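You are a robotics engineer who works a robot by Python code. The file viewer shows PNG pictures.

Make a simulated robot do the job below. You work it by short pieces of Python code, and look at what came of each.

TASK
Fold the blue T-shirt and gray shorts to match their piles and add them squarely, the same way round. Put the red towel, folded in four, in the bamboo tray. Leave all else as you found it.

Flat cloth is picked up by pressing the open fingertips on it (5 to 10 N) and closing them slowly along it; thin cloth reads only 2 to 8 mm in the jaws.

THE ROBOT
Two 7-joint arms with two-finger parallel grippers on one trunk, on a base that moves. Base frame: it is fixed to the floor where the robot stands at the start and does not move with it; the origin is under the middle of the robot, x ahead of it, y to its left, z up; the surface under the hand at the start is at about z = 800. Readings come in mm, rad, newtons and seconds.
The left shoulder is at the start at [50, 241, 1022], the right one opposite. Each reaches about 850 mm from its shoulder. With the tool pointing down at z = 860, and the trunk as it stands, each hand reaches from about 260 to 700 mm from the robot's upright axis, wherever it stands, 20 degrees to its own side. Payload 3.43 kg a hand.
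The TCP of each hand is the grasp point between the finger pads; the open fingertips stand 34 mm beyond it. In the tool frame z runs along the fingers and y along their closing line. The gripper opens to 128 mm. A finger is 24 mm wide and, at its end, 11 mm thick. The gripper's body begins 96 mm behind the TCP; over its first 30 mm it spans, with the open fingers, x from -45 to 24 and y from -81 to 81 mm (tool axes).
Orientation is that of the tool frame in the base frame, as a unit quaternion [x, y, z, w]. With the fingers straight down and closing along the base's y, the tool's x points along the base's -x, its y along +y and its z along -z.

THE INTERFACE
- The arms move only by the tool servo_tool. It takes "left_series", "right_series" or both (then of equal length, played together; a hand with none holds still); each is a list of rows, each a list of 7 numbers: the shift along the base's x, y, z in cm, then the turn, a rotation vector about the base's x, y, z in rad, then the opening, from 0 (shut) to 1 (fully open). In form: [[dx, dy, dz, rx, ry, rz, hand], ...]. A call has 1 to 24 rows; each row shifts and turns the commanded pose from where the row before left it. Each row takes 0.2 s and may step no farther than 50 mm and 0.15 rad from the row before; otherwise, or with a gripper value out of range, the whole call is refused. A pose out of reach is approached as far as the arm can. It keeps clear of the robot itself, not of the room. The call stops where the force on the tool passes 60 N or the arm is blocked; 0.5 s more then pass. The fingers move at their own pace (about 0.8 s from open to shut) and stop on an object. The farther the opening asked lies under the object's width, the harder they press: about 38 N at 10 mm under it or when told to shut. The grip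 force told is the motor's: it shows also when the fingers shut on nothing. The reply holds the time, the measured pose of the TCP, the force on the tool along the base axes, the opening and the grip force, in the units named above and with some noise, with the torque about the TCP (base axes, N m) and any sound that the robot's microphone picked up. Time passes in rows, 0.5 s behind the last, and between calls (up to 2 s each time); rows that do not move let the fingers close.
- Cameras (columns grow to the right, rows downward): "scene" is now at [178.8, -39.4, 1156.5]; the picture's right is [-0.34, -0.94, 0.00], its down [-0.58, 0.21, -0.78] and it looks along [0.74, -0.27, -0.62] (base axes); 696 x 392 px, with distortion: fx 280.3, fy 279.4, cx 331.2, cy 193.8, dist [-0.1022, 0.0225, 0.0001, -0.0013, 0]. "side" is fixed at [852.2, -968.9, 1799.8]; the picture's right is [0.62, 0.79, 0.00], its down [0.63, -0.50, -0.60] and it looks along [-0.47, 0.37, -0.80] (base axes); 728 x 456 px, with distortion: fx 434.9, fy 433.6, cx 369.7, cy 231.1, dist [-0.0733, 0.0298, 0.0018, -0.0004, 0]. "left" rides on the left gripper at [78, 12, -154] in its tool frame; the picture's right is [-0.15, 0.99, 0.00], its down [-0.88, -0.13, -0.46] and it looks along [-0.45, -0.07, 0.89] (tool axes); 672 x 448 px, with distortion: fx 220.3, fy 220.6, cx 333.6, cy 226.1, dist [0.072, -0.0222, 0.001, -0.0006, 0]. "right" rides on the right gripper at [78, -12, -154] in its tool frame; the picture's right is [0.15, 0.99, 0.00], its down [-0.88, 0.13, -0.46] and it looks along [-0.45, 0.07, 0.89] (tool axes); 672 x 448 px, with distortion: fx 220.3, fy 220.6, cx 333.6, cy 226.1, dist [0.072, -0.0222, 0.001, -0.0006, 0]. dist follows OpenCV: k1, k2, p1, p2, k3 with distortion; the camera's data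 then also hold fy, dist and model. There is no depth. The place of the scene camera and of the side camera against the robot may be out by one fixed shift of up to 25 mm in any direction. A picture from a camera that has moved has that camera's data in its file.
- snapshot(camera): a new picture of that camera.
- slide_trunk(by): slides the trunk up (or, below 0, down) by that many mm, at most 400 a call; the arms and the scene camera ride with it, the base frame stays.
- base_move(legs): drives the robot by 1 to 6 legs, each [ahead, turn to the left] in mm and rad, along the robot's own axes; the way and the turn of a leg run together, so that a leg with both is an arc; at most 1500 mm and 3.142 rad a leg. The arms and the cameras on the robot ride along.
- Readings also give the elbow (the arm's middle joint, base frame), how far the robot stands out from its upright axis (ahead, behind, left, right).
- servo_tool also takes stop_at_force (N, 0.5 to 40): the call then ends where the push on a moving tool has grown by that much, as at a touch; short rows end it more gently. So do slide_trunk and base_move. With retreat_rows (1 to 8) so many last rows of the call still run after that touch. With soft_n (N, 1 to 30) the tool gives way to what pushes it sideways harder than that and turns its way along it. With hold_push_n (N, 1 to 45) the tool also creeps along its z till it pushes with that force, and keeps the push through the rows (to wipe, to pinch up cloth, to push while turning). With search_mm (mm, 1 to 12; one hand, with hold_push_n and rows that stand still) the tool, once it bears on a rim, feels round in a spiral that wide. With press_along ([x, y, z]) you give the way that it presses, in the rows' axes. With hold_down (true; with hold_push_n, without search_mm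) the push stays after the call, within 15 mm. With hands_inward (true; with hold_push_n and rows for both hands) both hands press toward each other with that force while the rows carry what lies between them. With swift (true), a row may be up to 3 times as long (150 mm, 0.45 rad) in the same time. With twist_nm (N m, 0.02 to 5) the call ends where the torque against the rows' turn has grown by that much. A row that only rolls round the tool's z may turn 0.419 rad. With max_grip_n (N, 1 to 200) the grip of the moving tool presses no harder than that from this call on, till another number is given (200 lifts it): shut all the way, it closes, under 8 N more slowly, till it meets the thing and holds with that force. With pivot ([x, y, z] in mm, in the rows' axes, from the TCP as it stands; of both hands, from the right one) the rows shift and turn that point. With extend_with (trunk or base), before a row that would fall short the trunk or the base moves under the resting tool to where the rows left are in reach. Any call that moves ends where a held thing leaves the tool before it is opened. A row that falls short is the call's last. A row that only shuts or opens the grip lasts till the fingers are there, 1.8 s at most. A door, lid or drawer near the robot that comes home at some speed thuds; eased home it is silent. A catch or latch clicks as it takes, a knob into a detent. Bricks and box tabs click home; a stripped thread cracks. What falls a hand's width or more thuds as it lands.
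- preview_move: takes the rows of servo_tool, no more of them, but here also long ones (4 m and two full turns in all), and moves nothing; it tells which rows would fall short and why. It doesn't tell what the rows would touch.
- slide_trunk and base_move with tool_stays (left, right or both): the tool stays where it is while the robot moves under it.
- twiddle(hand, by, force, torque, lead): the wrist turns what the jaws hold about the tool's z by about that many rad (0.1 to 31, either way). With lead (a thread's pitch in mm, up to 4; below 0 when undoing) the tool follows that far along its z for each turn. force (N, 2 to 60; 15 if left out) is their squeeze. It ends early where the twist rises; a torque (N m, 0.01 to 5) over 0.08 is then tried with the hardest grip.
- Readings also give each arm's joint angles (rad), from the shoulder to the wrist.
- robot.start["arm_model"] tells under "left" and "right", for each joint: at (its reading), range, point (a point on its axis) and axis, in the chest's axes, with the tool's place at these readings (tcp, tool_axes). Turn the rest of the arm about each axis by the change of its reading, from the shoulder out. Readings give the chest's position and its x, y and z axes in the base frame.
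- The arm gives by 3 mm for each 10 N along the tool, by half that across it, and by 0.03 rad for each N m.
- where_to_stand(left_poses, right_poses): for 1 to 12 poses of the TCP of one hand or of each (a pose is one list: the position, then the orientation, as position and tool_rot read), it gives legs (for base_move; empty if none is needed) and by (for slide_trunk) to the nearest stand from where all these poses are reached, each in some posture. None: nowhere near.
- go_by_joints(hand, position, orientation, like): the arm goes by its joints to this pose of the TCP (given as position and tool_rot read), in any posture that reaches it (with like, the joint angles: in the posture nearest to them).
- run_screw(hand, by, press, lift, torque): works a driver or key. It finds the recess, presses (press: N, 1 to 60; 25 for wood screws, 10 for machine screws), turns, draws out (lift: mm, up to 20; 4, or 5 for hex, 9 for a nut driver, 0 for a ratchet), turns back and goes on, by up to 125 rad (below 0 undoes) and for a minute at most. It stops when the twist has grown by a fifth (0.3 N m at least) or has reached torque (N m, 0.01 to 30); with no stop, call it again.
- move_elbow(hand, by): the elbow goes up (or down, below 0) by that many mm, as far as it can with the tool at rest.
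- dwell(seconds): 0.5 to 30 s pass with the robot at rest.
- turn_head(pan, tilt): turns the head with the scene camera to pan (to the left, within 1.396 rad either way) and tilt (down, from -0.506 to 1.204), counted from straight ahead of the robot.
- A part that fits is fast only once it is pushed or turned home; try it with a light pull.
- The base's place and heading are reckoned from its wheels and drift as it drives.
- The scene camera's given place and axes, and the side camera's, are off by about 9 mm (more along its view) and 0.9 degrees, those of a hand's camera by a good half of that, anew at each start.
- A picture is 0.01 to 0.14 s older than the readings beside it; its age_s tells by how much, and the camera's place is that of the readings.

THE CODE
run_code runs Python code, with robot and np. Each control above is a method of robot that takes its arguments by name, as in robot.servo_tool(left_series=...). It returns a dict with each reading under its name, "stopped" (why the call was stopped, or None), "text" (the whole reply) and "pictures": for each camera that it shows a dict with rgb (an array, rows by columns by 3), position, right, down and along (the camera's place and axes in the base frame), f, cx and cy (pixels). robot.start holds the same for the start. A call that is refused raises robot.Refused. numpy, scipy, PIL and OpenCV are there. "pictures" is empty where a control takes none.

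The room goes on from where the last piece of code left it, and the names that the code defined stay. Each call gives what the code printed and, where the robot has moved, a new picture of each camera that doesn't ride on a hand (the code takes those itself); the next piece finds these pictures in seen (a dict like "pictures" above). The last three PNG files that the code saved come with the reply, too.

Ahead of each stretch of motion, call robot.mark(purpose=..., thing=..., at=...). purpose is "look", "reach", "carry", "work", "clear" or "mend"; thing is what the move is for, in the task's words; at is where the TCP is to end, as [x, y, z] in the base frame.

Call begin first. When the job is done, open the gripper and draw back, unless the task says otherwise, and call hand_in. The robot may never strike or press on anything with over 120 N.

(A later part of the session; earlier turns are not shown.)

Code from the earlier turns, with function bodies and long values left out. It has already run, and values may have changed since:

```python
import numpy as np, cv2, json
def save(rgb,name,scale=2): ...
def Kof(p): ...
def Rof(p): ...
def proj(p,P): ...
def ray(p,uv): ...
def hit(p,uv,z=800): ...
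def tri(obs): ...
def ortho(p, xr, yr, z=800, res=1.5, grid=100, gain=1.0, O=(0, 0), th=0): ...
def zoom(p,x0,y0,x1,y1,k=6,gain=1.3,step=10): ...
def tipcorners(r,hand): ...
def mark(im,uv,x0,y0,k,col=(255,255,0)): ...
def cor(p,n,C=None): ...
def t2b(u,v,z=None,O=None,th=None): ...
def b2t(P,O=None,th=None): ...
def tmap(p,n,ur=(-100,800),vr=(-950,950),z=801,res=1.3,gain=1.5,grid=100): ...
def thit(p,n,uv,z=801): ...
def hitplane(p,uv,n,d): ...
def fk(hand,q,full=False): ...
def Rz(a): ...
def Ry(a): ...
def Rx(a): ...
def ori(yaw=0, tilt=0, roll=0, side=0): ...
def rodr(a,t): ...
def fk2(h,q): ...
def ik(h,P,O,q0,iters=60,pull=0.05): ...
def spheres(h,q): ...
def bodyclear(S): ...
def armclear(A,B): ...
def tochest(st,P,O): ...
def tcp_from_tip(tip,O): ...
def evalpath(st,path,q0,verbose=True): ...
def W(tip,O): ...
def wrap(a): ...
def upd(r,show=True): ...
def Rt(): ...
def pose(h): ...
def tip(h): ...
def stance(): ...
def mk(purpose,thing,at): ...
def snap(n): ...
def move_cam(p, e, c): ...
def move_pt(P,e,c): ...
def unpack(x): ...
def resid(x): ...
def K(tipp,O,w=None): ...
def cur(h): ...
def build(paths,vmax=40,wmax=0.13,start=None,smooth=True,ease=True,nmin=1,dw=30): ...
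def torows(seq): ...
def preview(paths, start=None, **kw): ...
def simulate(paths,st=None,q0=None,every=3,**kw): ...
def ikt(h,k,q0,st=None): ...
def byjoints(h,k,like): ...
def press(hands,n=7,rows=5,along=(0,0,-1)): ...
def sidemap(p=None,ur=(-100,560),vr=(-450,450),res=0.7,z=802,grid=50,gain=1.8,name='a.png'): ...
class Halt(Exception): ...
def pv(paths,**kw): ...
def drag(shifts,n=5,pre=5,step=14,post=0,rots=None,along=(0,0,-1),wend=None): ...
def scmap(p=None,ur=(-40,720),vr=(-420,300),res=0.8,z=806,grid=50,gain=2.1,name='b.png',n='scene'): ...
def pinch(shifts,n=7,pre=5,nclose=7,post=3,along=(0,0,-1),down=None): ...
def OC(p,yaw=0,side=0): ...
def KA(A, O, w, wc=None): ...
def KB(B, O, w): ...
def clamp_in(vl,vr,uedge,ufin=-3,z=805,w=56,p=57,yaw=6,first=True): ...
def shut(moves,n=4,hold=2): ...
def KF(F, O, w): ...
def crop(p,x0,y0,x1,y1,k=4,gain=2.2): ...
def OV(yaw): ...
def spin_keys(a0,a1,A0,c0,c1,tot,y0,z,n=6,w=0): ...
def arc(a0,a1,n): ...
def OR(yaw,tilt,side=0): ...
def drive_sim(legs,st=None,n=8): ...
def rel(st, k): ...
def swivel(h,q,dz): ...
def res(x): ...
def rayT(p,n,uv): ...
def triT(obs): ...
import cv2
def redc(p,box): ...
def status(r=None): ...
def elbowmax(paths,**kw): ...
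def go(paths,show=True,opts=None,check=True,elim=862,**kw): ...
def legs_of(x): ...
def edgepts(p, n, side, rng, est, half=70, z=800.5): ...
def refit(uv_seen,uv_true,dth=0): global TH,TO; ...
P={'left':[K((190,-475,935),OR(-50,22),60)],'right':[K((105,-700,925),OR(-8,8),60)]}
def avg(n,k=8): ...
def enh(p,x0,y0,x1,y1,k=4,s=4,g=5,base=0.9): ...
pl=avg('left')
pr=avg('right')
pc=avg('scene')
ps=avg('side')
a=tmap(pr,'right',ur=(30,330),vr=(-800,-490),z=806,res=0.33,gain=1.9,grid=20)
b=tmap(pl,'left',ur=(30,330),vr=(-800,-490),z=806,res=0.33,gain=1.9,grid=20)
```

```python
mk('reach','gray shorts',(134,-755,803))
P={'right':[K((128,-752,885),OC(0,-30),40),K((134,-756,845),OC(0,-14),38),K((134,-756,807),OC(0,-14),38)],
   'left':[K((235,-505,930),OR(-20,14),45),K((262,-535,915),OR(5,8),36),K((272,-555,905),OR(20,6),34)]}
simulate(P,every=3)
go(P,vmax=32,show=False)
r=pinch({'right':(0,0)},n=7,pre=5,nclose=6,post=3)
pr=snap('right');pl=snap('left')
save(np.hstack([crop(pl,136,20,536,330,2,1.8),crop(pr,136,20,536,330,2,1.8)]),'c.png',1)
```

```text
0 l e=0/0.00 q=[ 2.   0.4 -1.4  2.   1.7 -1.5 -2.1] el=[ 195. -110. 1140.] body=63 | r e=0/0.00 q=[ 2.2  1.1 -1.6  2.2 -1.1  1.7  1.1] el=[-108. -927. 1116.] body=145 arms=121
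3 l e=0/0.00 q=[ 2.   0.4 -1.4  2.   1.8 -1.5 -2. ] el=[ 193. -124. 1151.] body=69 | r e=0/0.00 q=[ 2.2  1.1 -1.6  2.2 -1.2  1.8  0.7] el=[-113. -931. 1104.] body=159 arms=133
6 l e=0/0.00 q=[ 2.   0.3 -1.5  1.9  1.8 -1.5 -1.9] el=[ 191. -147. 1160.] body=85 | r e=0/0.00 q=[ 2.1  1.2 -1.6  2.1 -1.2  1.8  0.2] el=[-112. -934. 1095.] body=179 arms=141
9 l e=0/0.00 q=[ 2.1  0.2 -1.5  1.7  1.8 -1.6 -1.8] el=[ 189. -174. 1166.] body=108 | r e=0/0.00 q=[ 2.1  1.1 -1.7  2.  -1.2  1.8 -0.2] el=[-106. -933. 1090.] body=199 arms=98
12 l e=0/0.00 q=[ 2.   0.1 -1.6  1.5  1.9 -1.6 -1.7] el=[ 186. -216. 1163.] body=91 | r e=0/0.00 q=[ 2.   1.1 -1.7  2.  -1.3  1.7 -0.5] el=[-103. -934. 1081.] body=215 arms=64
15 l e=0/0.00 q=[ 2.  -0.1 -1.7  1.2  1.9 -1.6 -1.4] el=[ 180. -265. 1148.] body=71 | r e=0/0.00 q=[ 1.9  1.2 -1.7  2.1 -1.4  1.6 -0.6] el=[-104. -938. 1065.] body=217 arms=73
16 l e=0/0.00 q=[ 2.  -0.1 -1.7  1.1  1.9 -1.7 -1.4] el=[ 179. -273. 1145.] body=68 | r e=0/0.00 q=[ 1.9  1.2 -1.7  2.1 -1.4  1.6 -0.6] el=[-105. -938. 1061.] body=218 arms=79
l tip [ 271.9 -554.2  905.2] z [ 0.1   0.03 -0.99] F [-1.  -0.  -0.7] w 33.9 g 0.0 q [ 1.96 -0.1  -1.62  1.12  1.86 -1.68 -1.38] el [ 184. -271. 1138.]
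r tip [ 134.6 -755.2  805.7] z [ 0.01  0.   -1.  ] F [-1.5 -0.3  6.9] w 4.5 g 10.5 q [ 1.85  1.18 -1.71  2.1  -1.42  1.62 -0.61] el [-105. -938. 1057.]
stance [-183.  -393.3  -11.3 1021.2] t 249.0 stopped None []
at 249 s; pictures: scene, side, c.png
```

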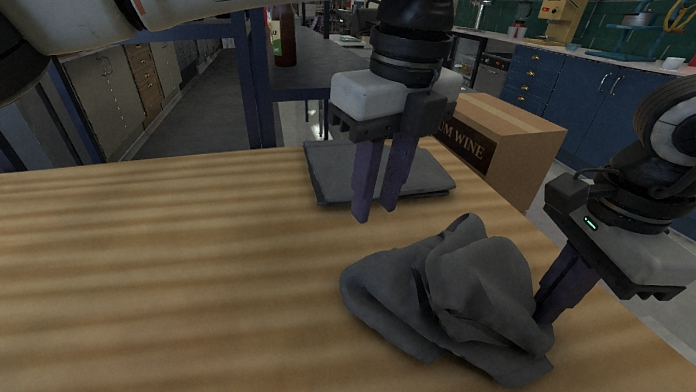

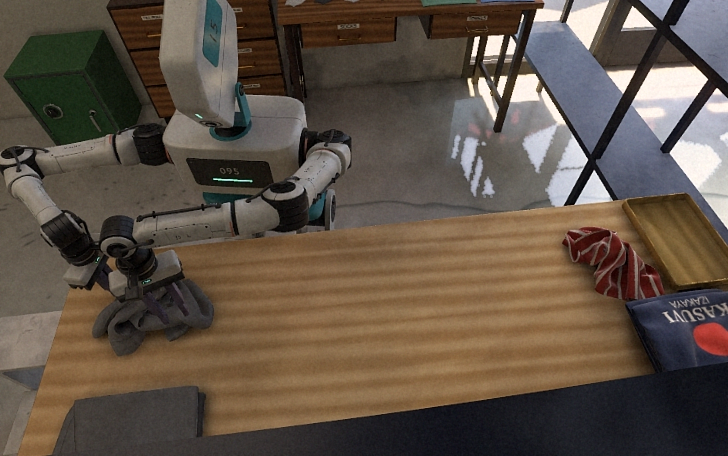

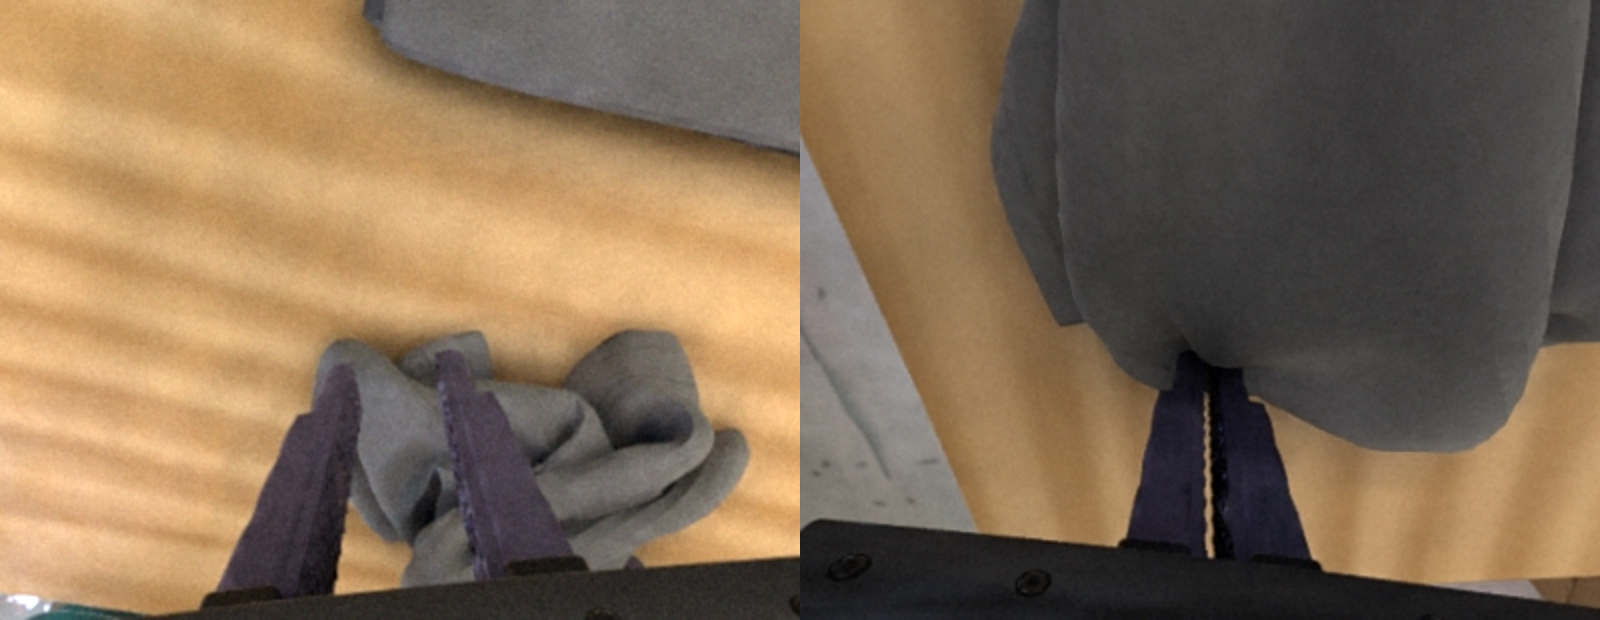

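```python
save(np.hstack([crop(pl,280,160,520,310,3,1.9),enh(pl,280,160,520,310,3,g=3)]),'a.png',1)
mk('work','gray shorts',(170,-770,1120))
P={'right':[K((136,-755,860),OC(2,-14),0),K((150,-765,990),OC(20,-14),0),K((175,-770,1120),OC(45,-14),0)]}
simulate(P,every=3)
go(P,vmax=35)
pl=snap('left');pc=snap('scene');ps=snap('side')
save(crop(pc,330,0,696,392,3,1.9),'b.png',1)
save(np.hstack([crop(pl,250,60,650,330,2,1.8),crop(ps,0,170,240,360,3,1.8)[:540]]),'c.png',1)
```

```text
0 l e=0/0.00 q=[ 2.  -0.1 -1.6  1.1  1.9 -1.7 -1.4] el=[ 182. -271. 1138.] body=70 | r e=0/0.00 q=[ 1.8  1.2 -1.7  2.1 -1.4  1.6 -0.6] el=[-105. -939. 1057.] body=218 arms=78
3 l e=0/0.00 q=[ 2.  -0.1 -1.6  1.1  1.9 -1.7 -1.4] el=[ 182. -271. 1138.] body=70 | r e=0/0.00 q=[ 2.1  1.2 -1.6  2.1 -1.3  1.8 -0.6] el=[-115. -936. 1085.] body=207 arms=83
6 l e=0/0.00 q=[ 2.  -0.1 -1.6  1.1  1.9 -1.7 -1.4] el=[ 182. -271. 1138.] body=70 | r e=0/0.00 q=[ 2.3  1.2 -1.5  2.1 -1.3  1.8 -0.6] el=[-134. -932. 1114.] body=178 arms=113
9 l e=0/0.00 q=[ 2.  -0.1 -1.6  1.1  1.9 -1.7 -1.4] el=[ 182. -271. 1138.] body=70 | r e=0/0.00 q=[ 2.4  1.1 -1.4  2.1 -1.5  1.8 -0.6] el=[-142. -927. 1133.] body=156 arms=146
rows 10
l tip [ 272.2 -554.5  905.1] z [ 0.1   0.03 -0.99] F [-1.5  0.  -1.1] w 33.9 g 0.0 q [ 1.96 -0.1  -1.62  1.12  1.86 -1.68 -1.38] el [ 184. -271. 1138.]
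r tip [ 174.1 -770.4 1116.6] z [ 0.68 -0.17 -0.71] F [-0.2 -0.4 -1.3] w 2.1 g 38.2 q [ 2.37  1.15 -1.34  2.07 -1.46  1.82 -0.61] el [-138. -926. 1129.]
stance [-183.  -393.3  -11.3 1020.8] t 251.5 stopped None []
at 252 s; pictures: scene, side, a.png, b.png, c.png
```

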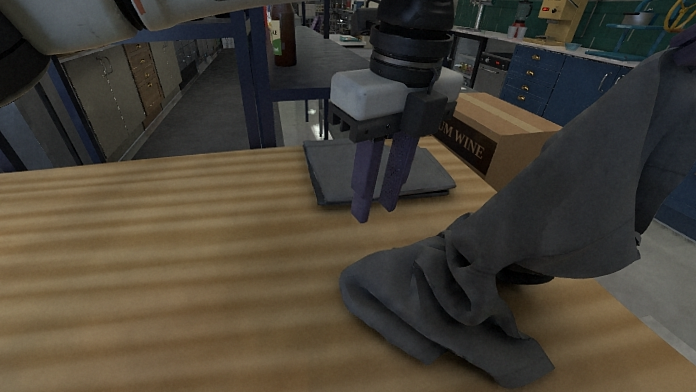

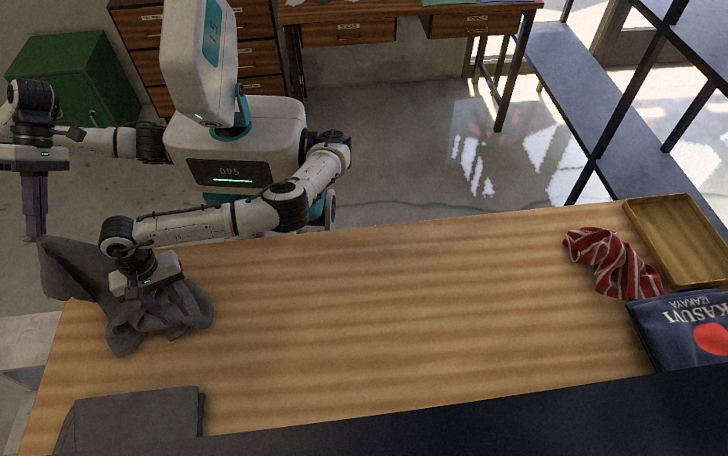

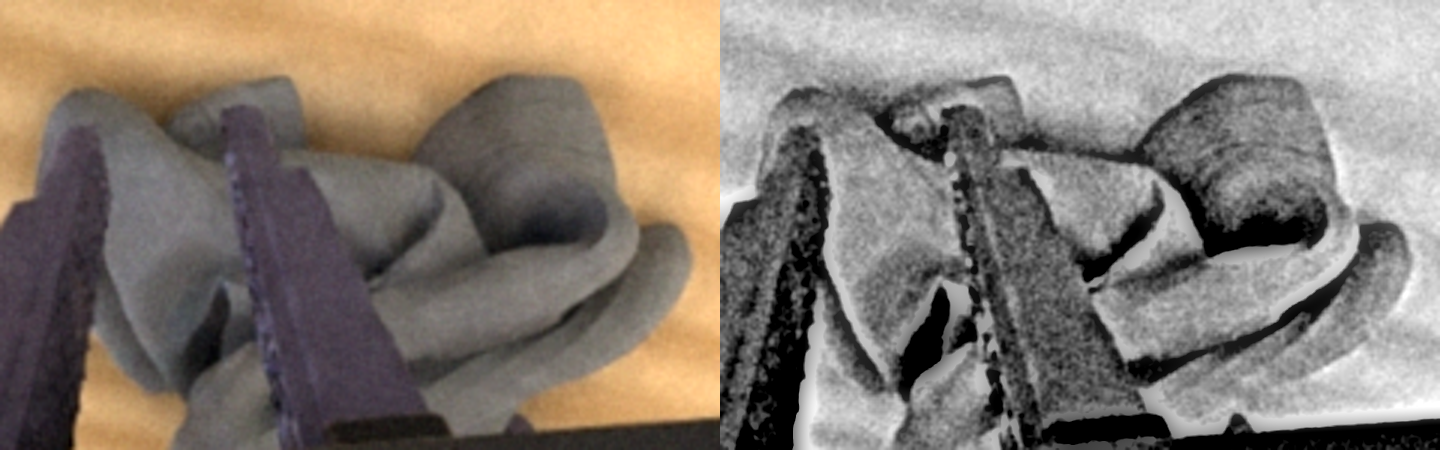

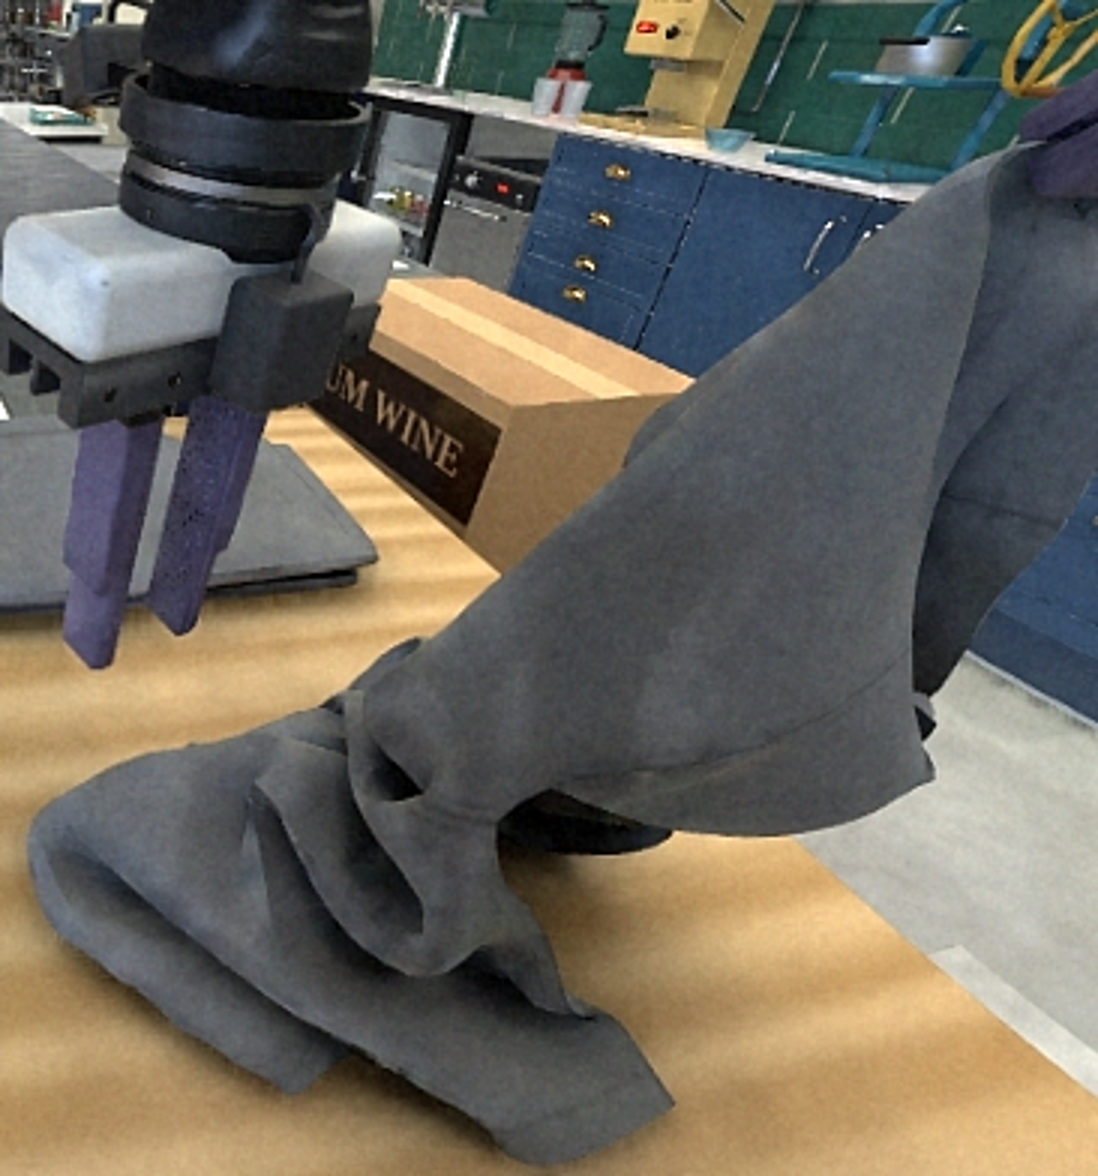

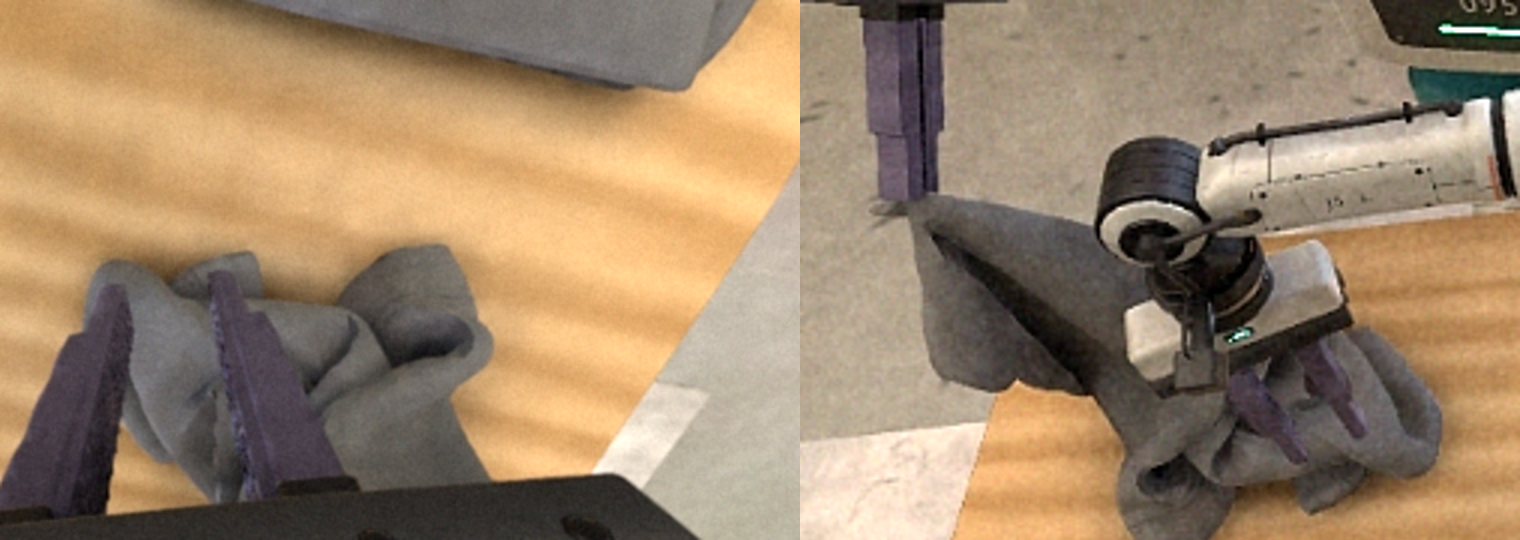

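```python
pl=avg('left',4);pc=avg('scene',4)
save(np.vstack([crop(pl,290,165,510,255,6,1.9),enh(pl,290,165,510,255,6,g=4,s=3)]),'a.png',1)
save(np.vstack([crop(pc,335,280,565,392,5,2.1),enh(pc,335,280,565,392,5,g=4,s=3)]),'b.png',1)
save(np.vstack([crop(ps,95,295,225,365,8,1.9),enh(ps,95,295,225,365,8,g=3,s=3)]),'c.png',1)
```

```text
at 253 s; pictures: a.png, b.png, c.png
```

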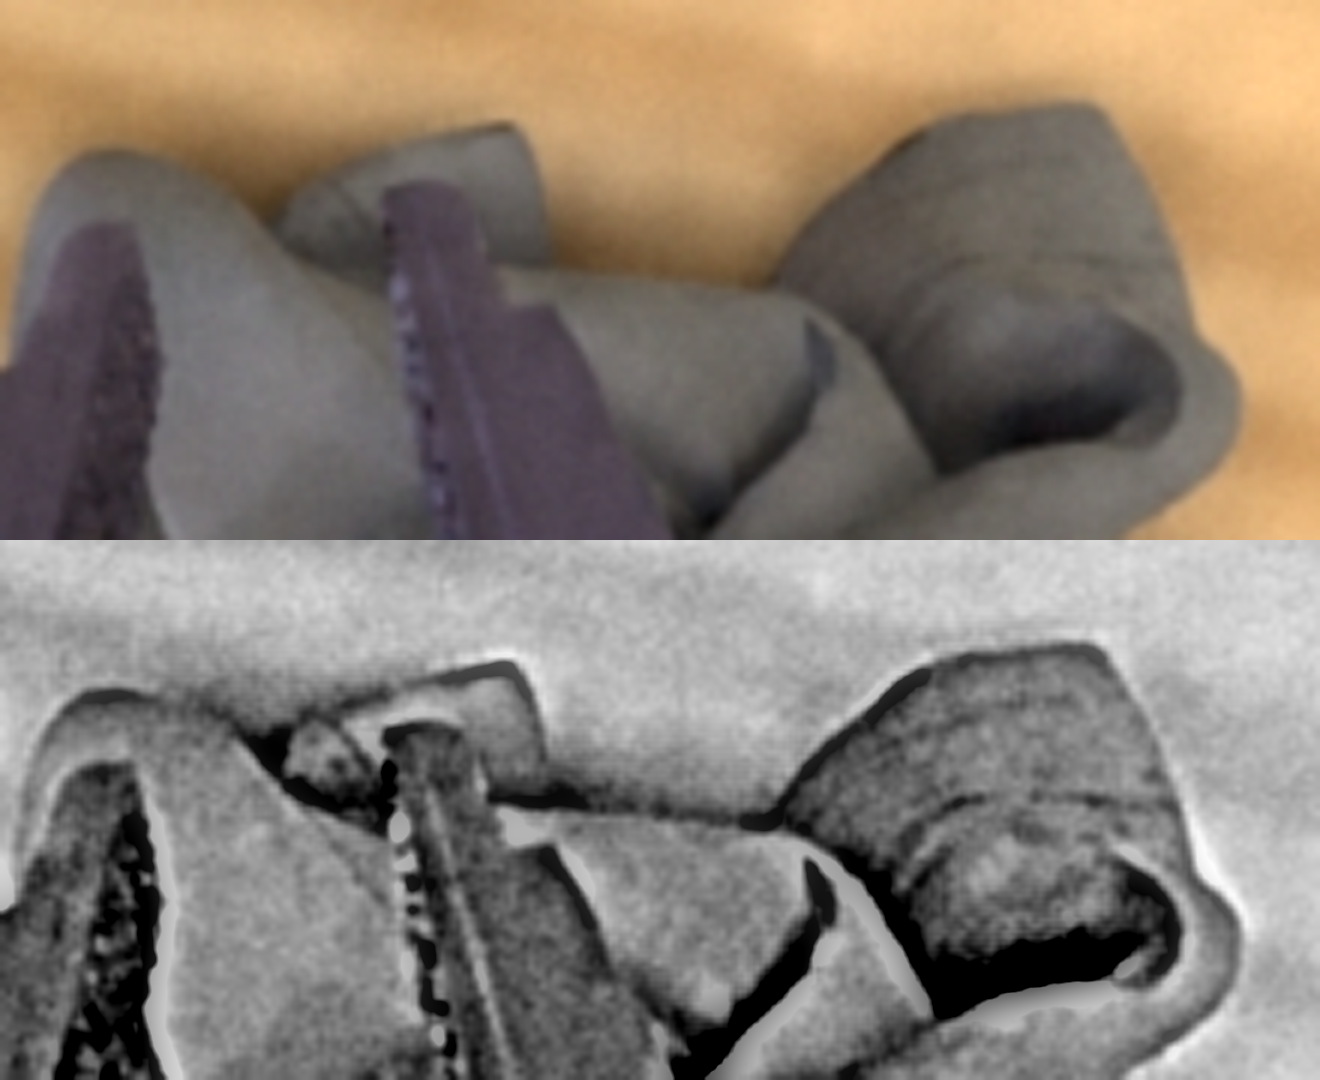

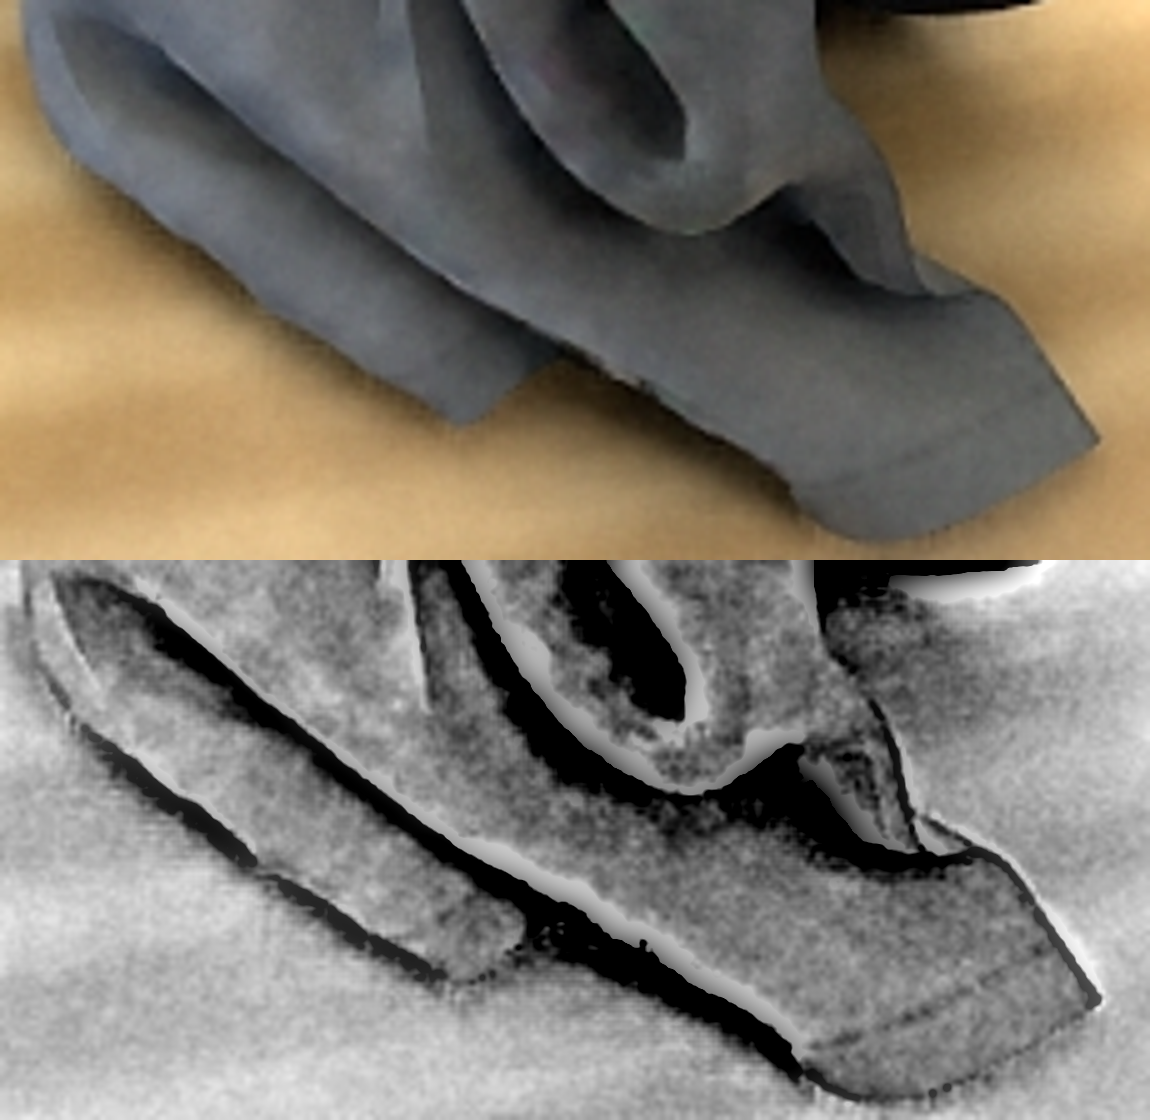

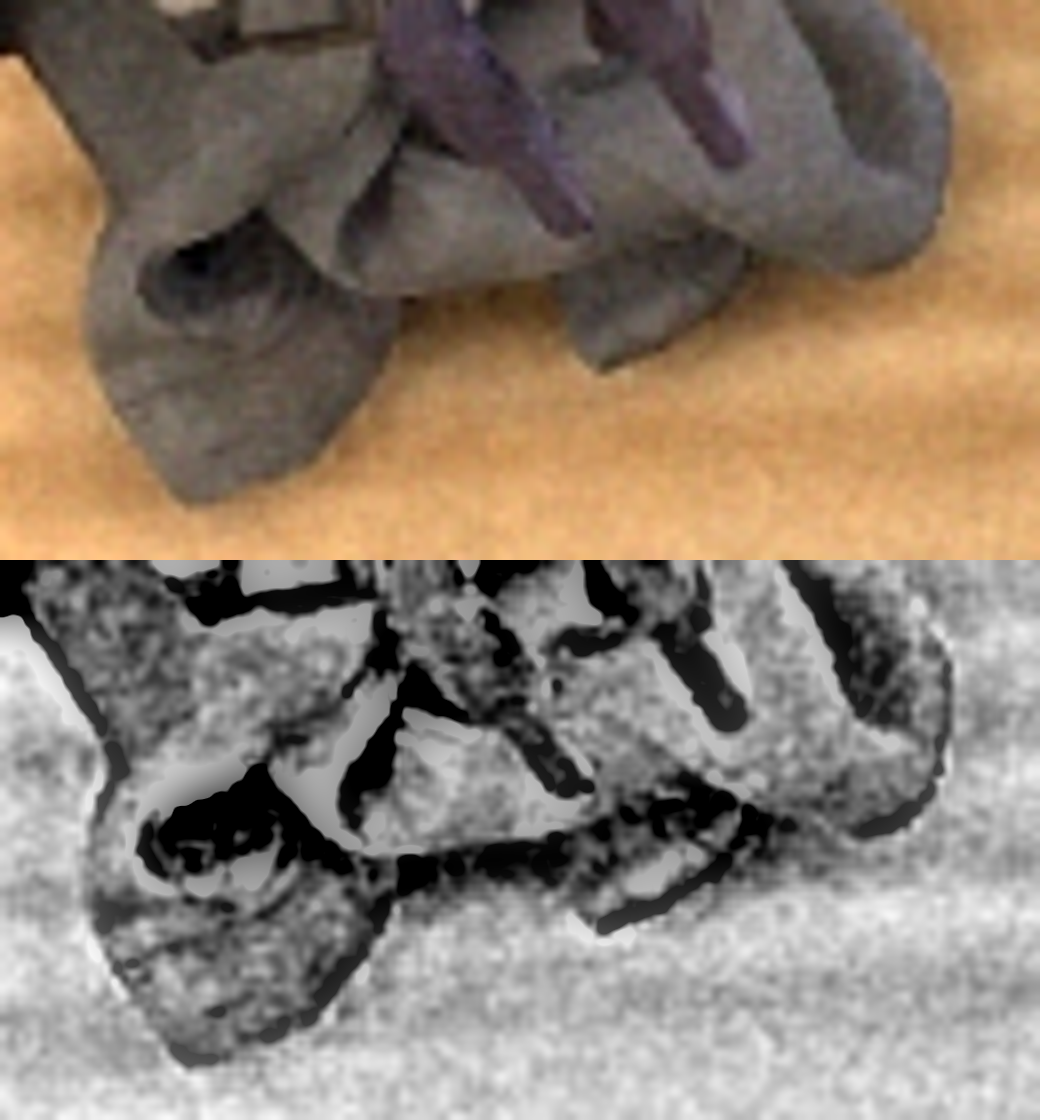

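```python
print('A',triT([(pl,'left',(473.3,182.5)),(ps,'side',(119.4,357.9))]),triT([(pl,'left',(446,185)),(ps,'side',(134,353.5))]))
print('B',triT([(pl,'left',(375.5,185.5)),(ps,'side',(170,341))]))
a=tmap(pl,'left',ur=(200,360),vr=(-780,-520),z=808,res=0.22,gain=1.9,grid=20);save(a,'a.png',1)
mk('reach','gray shorts',(267,-586,803))
P={'left':[K((288,-574,860),OR(27,2),27),K((284,-577,822),OR(27,0),27),K((268,-585.5,817),OR(27,0),27),K((267,-586,805),OR(27,0),27)]}
simulate(P,every=2,vmax=25)
go(P,vmax=25,show=False)
r=press(['left'],n=7,rows=4)
save(crop(snap('left'),186,60,486,300,4,1.8),'c.png',1)
```

```text
A (array([ 312.8, -724.9,  799.7]), [1.4, 1.4]) (array([ 302.3, -696.5,  791.7]), [2.1, 2.1])
B (array([ 284.3, -606.7,  800. ]), [0.2, 0.2])
0 l e=0/0.00 q=[ 2.  -0.1 -1.6  1.1  1.9 -1.7 -1.4] el=[ 182. -271. 1138.] body=70 | r e=0/0.00 q=[ 2.4  1.1 -1.3  2.1 -1.5  1.8 -0.6] el=[-139. -928. 1129.] body=156 arms=148
2 l e=0/0.00 q=[ 1.9 -0.2 -1.6  1.   1.8 -1.7 -1.4] el=[ 182. -290. 1115.] body=65 | r e=0/0.00 q=[ 2.4  1.1 -1.3  2.1 -1.5  1.8 -0.6] el=[-139. -928. 1129.] body=156 arms=160
4 l e=0/0.00 q=[ 1.8 -0.2 -1.7  1.   1.8 -1.6 -1.4] el=[ 190. -291. 1085.] body=70 | r e=0/0.00 q=[ 2.4  1.1 -1.3  2.1 -1.5  1.8 -0.6] el=[-139. -928. 1129.] body=156 arms=170
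6 l e=0/0.00 q=[ 1.7 -0.2 -1.7  1.   1.8 -1.6 -1.3] el=[ 191. -295. 1073.] body=70 | r e=0/0.00 q=[ 2.4  1.1 -1.3  2.1 -1.5  1.8 -0.6] el=[-139. -928. 1129.] body=156 arms=159
l tip [ 266.7 -586.5  803.9] z [-0.  0. -1.] F [-0.1 -0.1  6.3] w 26.9 g 0.1 q [ 1.76 -0.17 -1.69  1.02  1.81 -1.55 -1.29] el [ 192. -296. 1077.]
r tip [ 173.7 -770.4 1116.3] z [ 0.68 -0.17 -0.71] F [-0.4 -1.1 -0.9] w 2.1 g 37.8 q [ 2.37  1.15 -1.34  2.07 -1.46  1.82 -0.61] el [-139. -928. 1129.]
stance [-183.  -393.3  -11.3 1021.3] t 255.2 stopped None []
at 255 s; pictures: scene, side, a.png, c.png
```

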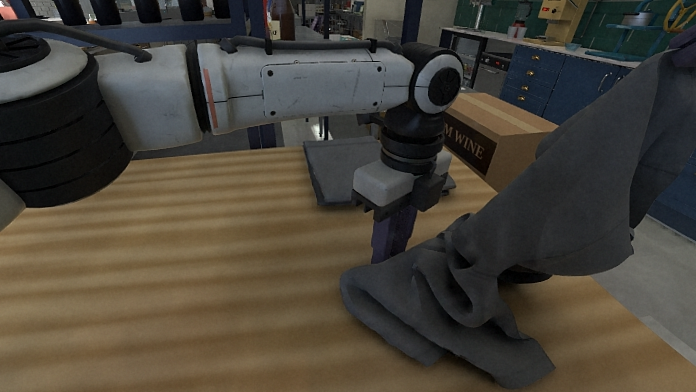

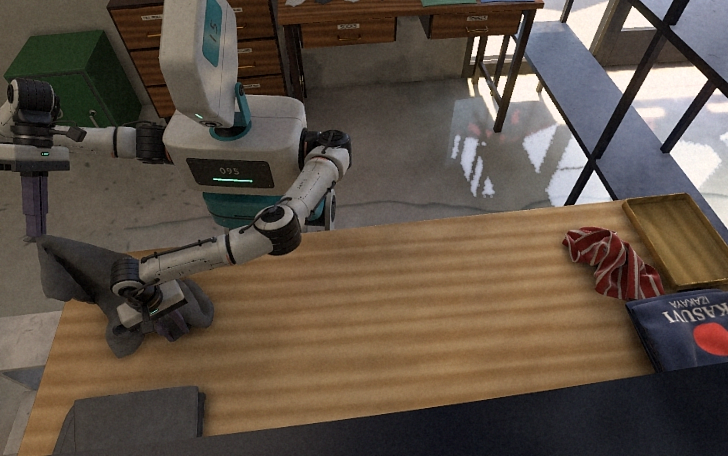

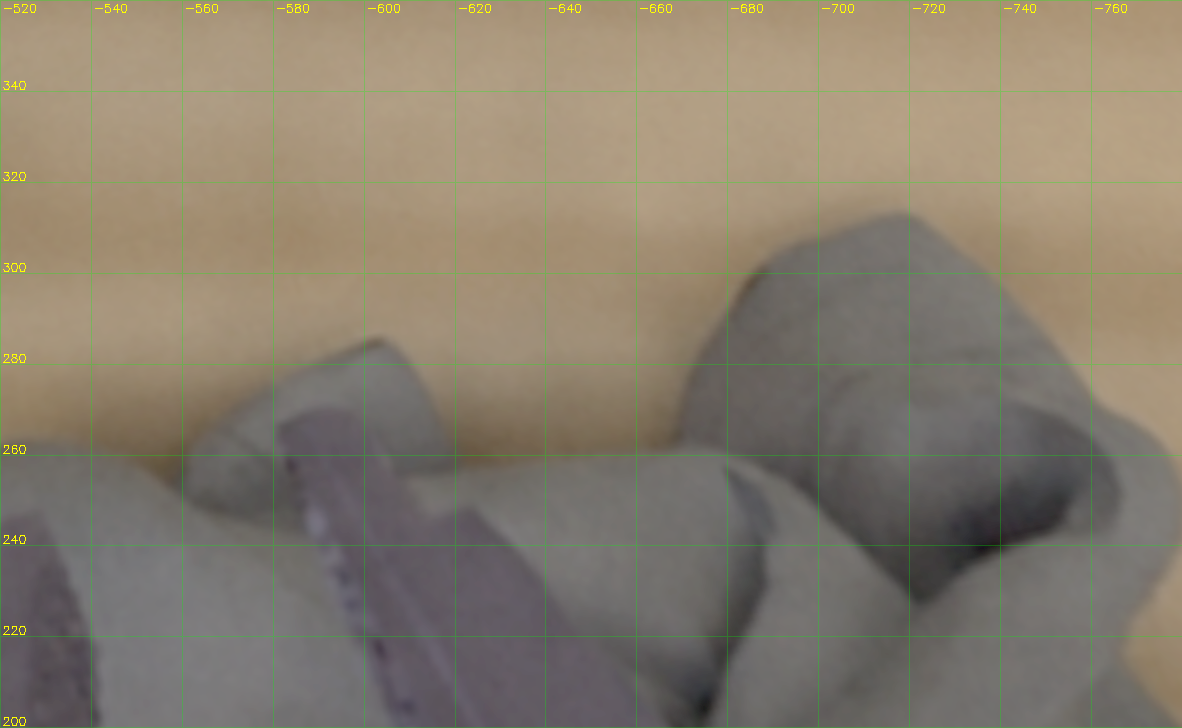

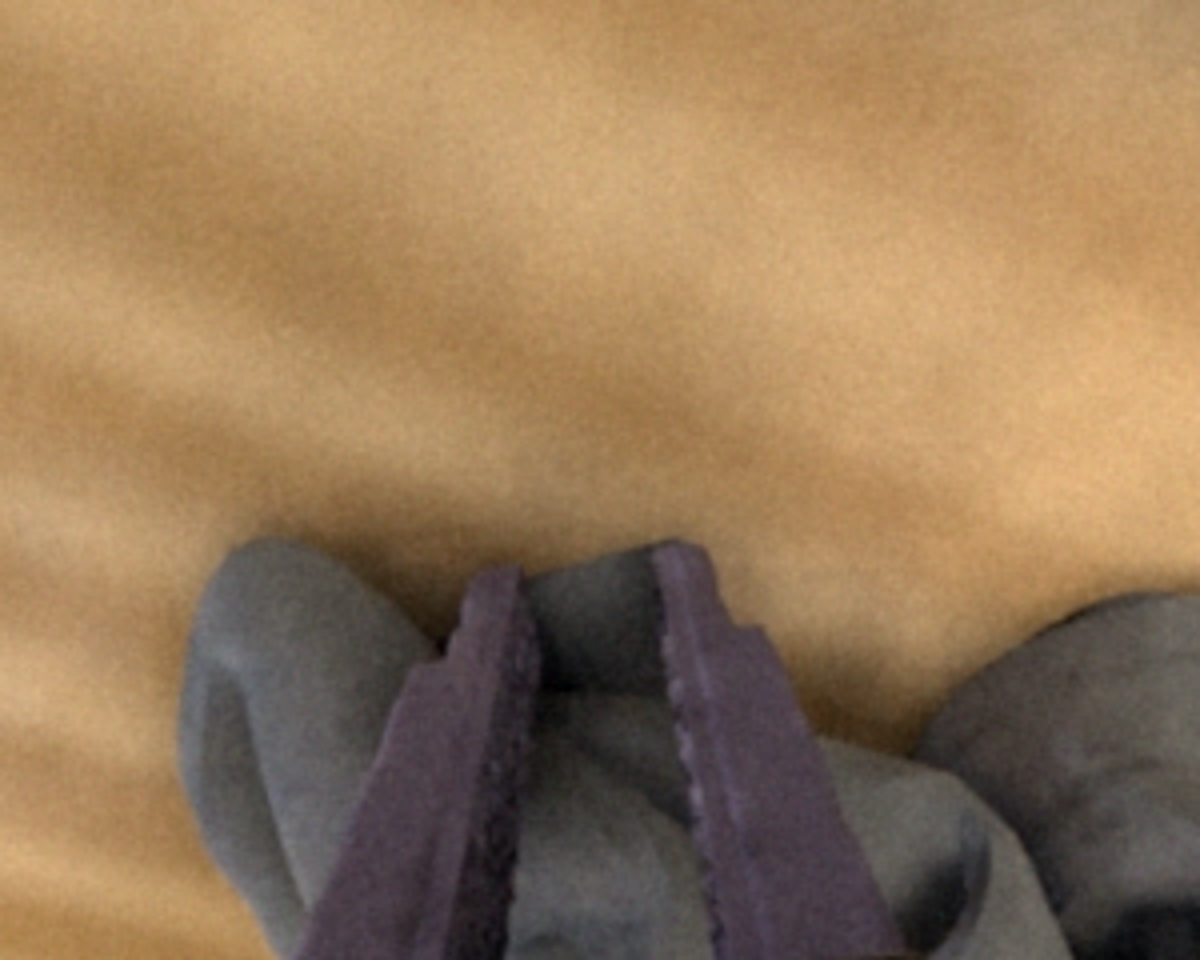

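```python
r=pinch({'left':(0,0)},n=7,pre=0,nclose=5,post=3)
mk('reach','gray shorts',(283,-724,870))
P={'left':[K((272,-575,815),OR(40,2),0),K((280,-560,828),OR(58,4),0)],
   'right':[K((125,-760,1010),OC(25,-14),0),K((95,-745,900),OC(5,-10),0)]}
simulate(P,every=3)
go(P,vmax=38,show=False)
P={'right':[K((100,-745,905),OC(5,-10),40),K((200,-740,935),OC(2,-5,6),34),K((284,-730,880),OC(0,0,10),29)]}
simulate(P,every=3)
go(P,vmax=38)
pr=snap('right');pl=snap('left')
a=tmap(pr,'right',ur=(200,360),vr=(-780,-520),z=806,res=0.25,gain=1.9,grid=20);save(a,'a.png',1)
save(np.hstack([crop(pl,136,20,536,330,2,1.8),crop(pr,136,20,536,330,2,1.8)]),'c.png',1)
```

```text
l tip [ 266.2 -586.3  803.4] z [-0.  0. -1.] F [-0.6  1.   6.9] w 0.0 g 24.1 q [ 1.76 -0.17 -1.69  1.02  1.81 -1.55 -1.29] el [ 192. -296. 1076.]
r tip [ 173.6 -770.4 1116.5] z [ 0.68 -0.17 -0.71] F [-0.2 -1.2 -0.8] w 2.1 g 38.1 q [ 2.37  1.15 -1.34  2.07 -1.46  1.82 -0.61] el [-139. -928. 1129.]
stance [-183.  -393.3  -11.3 1021.3] t 258.5 stopped None []
0 l e=0/0.00 q=[ 1.8 -0.2 -1.7  1.   1.8 -1.6 -1.3] el=[ 191. -296. 1075.] body=69 | r e=0/0.00 q=[ 2.4  1.1 -1.3  2.1 -1.5  1.8 -0.6] el=[-139. -928. 1130.] body=156 arms=158
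3 l e=0/0.00 q=[ 1.8 -0.2 -1.7  1.1  1.8 -1.6 -1.1] el=[ 192. -290. 1080.] body=71 | r e=0/0.00 q=[ 2.3  1.2 -1.4  2.2 -1.3  1.9 -0.5] el=[-147. -936. 1109.] body=158 arms=167
6 l e=0/0.00 q=[ 1.8 -0.1 -1.7  1.1  1.8 -1.6 -0.8] el=[ 192. -286. 1088.] body=72 | r e=0/0.00 q=[ 2.1  1.2 -1.6  2.2 -1.2  1.8 -0.6] el=[-139. -941. 1085.] body=171 arms=130
7 l e=0/0.00 q=[ 1.8 -0.1 -1.7  1.   1.8 -1.6 -0.8] el=[ 192. -286. 1089.] body=72 | r e=0/0.00 q=[ 2.1  1.2 -1.6  2.2 -1.2  1.8 -0.6] el=[-135. -941. 1082.] body=175 arms=126
0 l e=0/0.00 q=[ 1.8 -0.1 -1.7  1.1  1.8 -1.6 -0.8] el=[ 190. -286. 1095.] body=71 | r e=0/0.00 q=[ 2.1  1.2 -1.6  2.2 -1.2  1.8 -0.6] el=[-133. -941. 1079.] body=174 arms=123
3 l e=0/0.00 q=[ 1.8 -0.1 -1.7  1.1  1.8 -1.6 -0.8] el=[ 190. -286. 1095.] body=71 | r e=0/0.00 q=[ 2.1  1.1 -1.6  2.  -1.2  1.8 -0.7] el=[-104. -931. 1095.] body=213 arms=92
6 l e=0/0.00 q=[ 1.8 -0.1 -1.7  1.1  1.8 -1.6 -0.8] el=[ 190. -286. 1095.] body=71 | r e=0/0.00 q=[ 2.   0.8 -1.7  1.5 -1.2  1.7 -1. ] el=[ -26. -894. 1109.] body=188 arms=40
8 l e=0/0.00 q=[ 1.8 -0.1 -1.7  1.1  1.8 -1.6 -0.8] el=[ 190. -286. 1095.] body=71 | r e=0/0.00 q=[ 1.9  0.7 -1.7  1.4 -1.2  1.7 -1.1] el=[   5. -877. 1096.] body=179 arms=38
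rows 8
l tip [ 279.9 -559.7  825.1] z [ 0.04  0.06 -1.  ] F [-1.5 -0.1 -0.2] w 0.0 g 23.9 q [ 1.82 -0.14 -1.71  1.06  1.82 -1.6  -0.75] el [ 193. -285. 1095.]
r tip [ 283.7 -730.7  879.4] z [-0.    0.17 -0.98] F [-1.7  1.5  0.2] w 29.7 g 0.0 q [ 1.83  0.76 -1.59  1.36 -1.25  1.7  -1.13] el [   8. -879. 1084.]
stance [-183.  -393.3  -11.3 1021.8] t 262.7 stopped None []
at 263 s; pictures: scene, side, a.png, c.png
```

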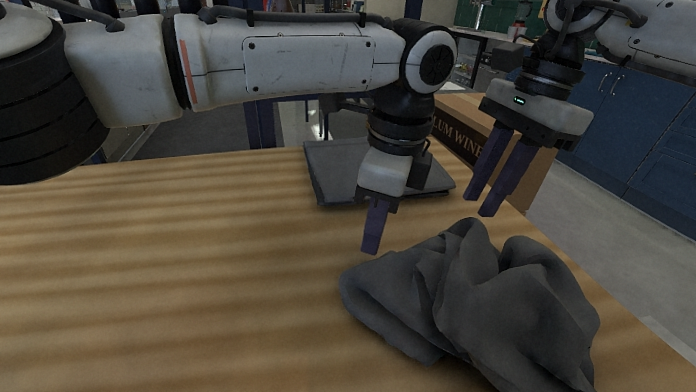

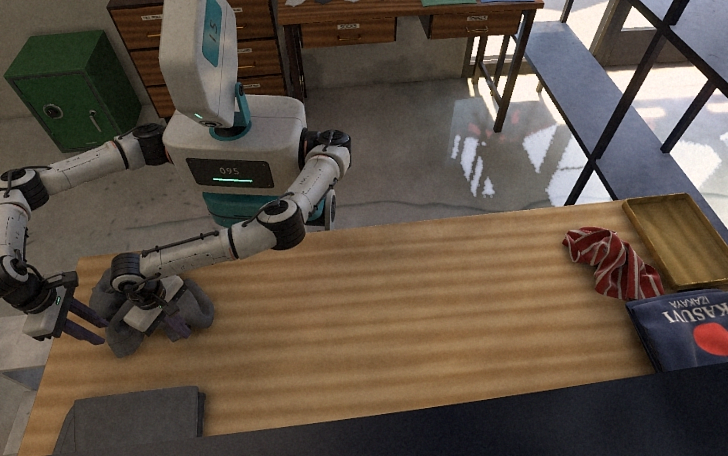

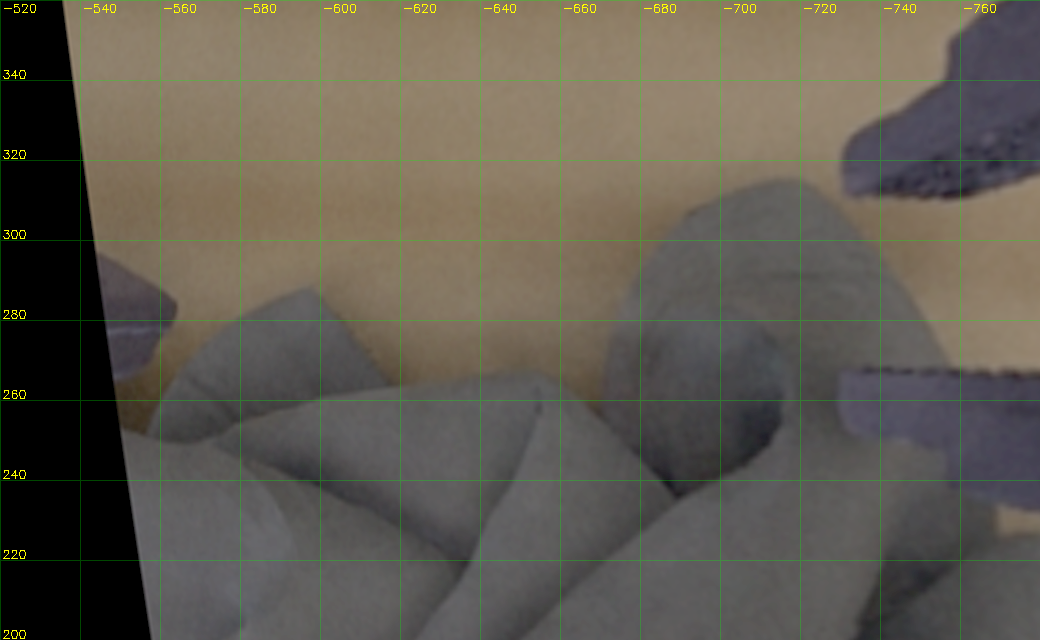

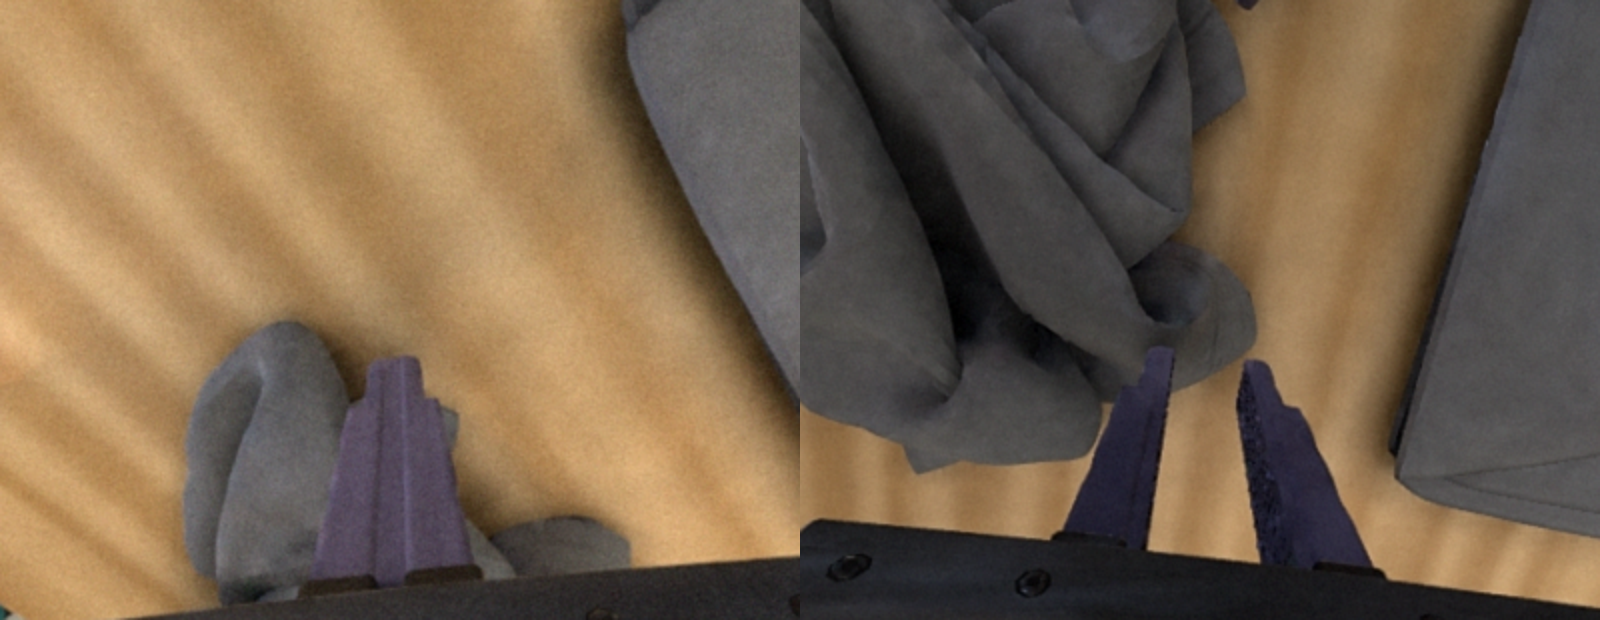

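```python
mk('mend','gray shorts',(273,-586,803))
P={'left':[K((286,-577,822),OR(36,0,2),40),K((273.5,-586,816),OR(33.5,0,2.5),40),K((273,-586.5,804),OR(33.5,0,2.5),40)],
   'right':[K((283,-732,872),OC(0,0,14),36),K((281,-730,862),OC(0,0,14),40),K((280,-728,856),OC(0,0,14),40)]}
simulate(P,every=2,vmax=20,dw=20)
go(P,vmax=20,dw=20,show=False)
r=pinch({'left':(-9,14)},n=8,pre=4,nclose=8,post=3)
pr=snap('right');pl=snap('left')
save(np.hstack([crop(pl,236,120,436,300,4,1.8),crop(pr,236,0,436,180,4,1.8)]),'c.png',1)
```

```text
0 l e=0/0.00 q=[ 1.8 -0.1 -1.7  1.1  1.8 -1.6 -0.8] el=[ 191. -286. 1094.] body=71 | r e=0/0.00 q=[ 1.8  0.8 -1.6  1.4 -1.2  1.7 -1.1] el=[   7. -878. 1086.] body=181 arms=39
2 l e=0/0.00 q=[ 1.8 -0.2 -1.7  1.   1.8 -1.6 -1. ] el=[ 191. -290. 1086.] body=70 | r e=0/0.00 q=[ 1.8  0.8 -1.6  1.3 -1.2  1.7 -1.2] el=[   4. -881. 1086.] body=182 arms=45
4 l e=0/0.00 q=[ 1.8 -0.2 -1.6  0.9  1.8 -1.6 -1.2] el=[ 186. -305. 1076.] body=64 | r e=0/0.00 q=[ 1.8  0.8 -1.6  1.3 -1.2  1.6 -1.2] el=[  -0. -885. 1082.] body=184 arms=44
6 l e=0/0.00 q=[ 1.7 -0.2 -1.6  0.9  1.8 -1.6 -1.2] el=[ 185. -311. 1066.] body=63 | r e=0/0.00 q=[ 1.8  0.8 -1.7  1.4 -1.2  1.6 -1.2] el=[  -3. -888. 1077.] body=186 arms=30
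l tip [ 264.1 -573.8  803.1] z [-0.02  0.03 -1.  ] F [ 1.6 -2.9  8.6] w 7.3 g 13.4 q [ 1.75 -0.15 -1.67  1.04  1.81 -1.58 -1.17] el [ 196. -290. 1074.]
r tip [ 280.3 -727.8  856. ] z [-0.    0.24 -0.97] F [-1.3  0.9  2.1] w 39.9 g 0.1 q [ 1.77  0.8  -1.58  1.38 -1.23  1.64 -1.15] el [   0. -888. 1067.]
stance [-183.  -393.3  -11.3 1020.9] t 267.7 stopped None []
at 268 s; pictures: scene, side, c.png
```

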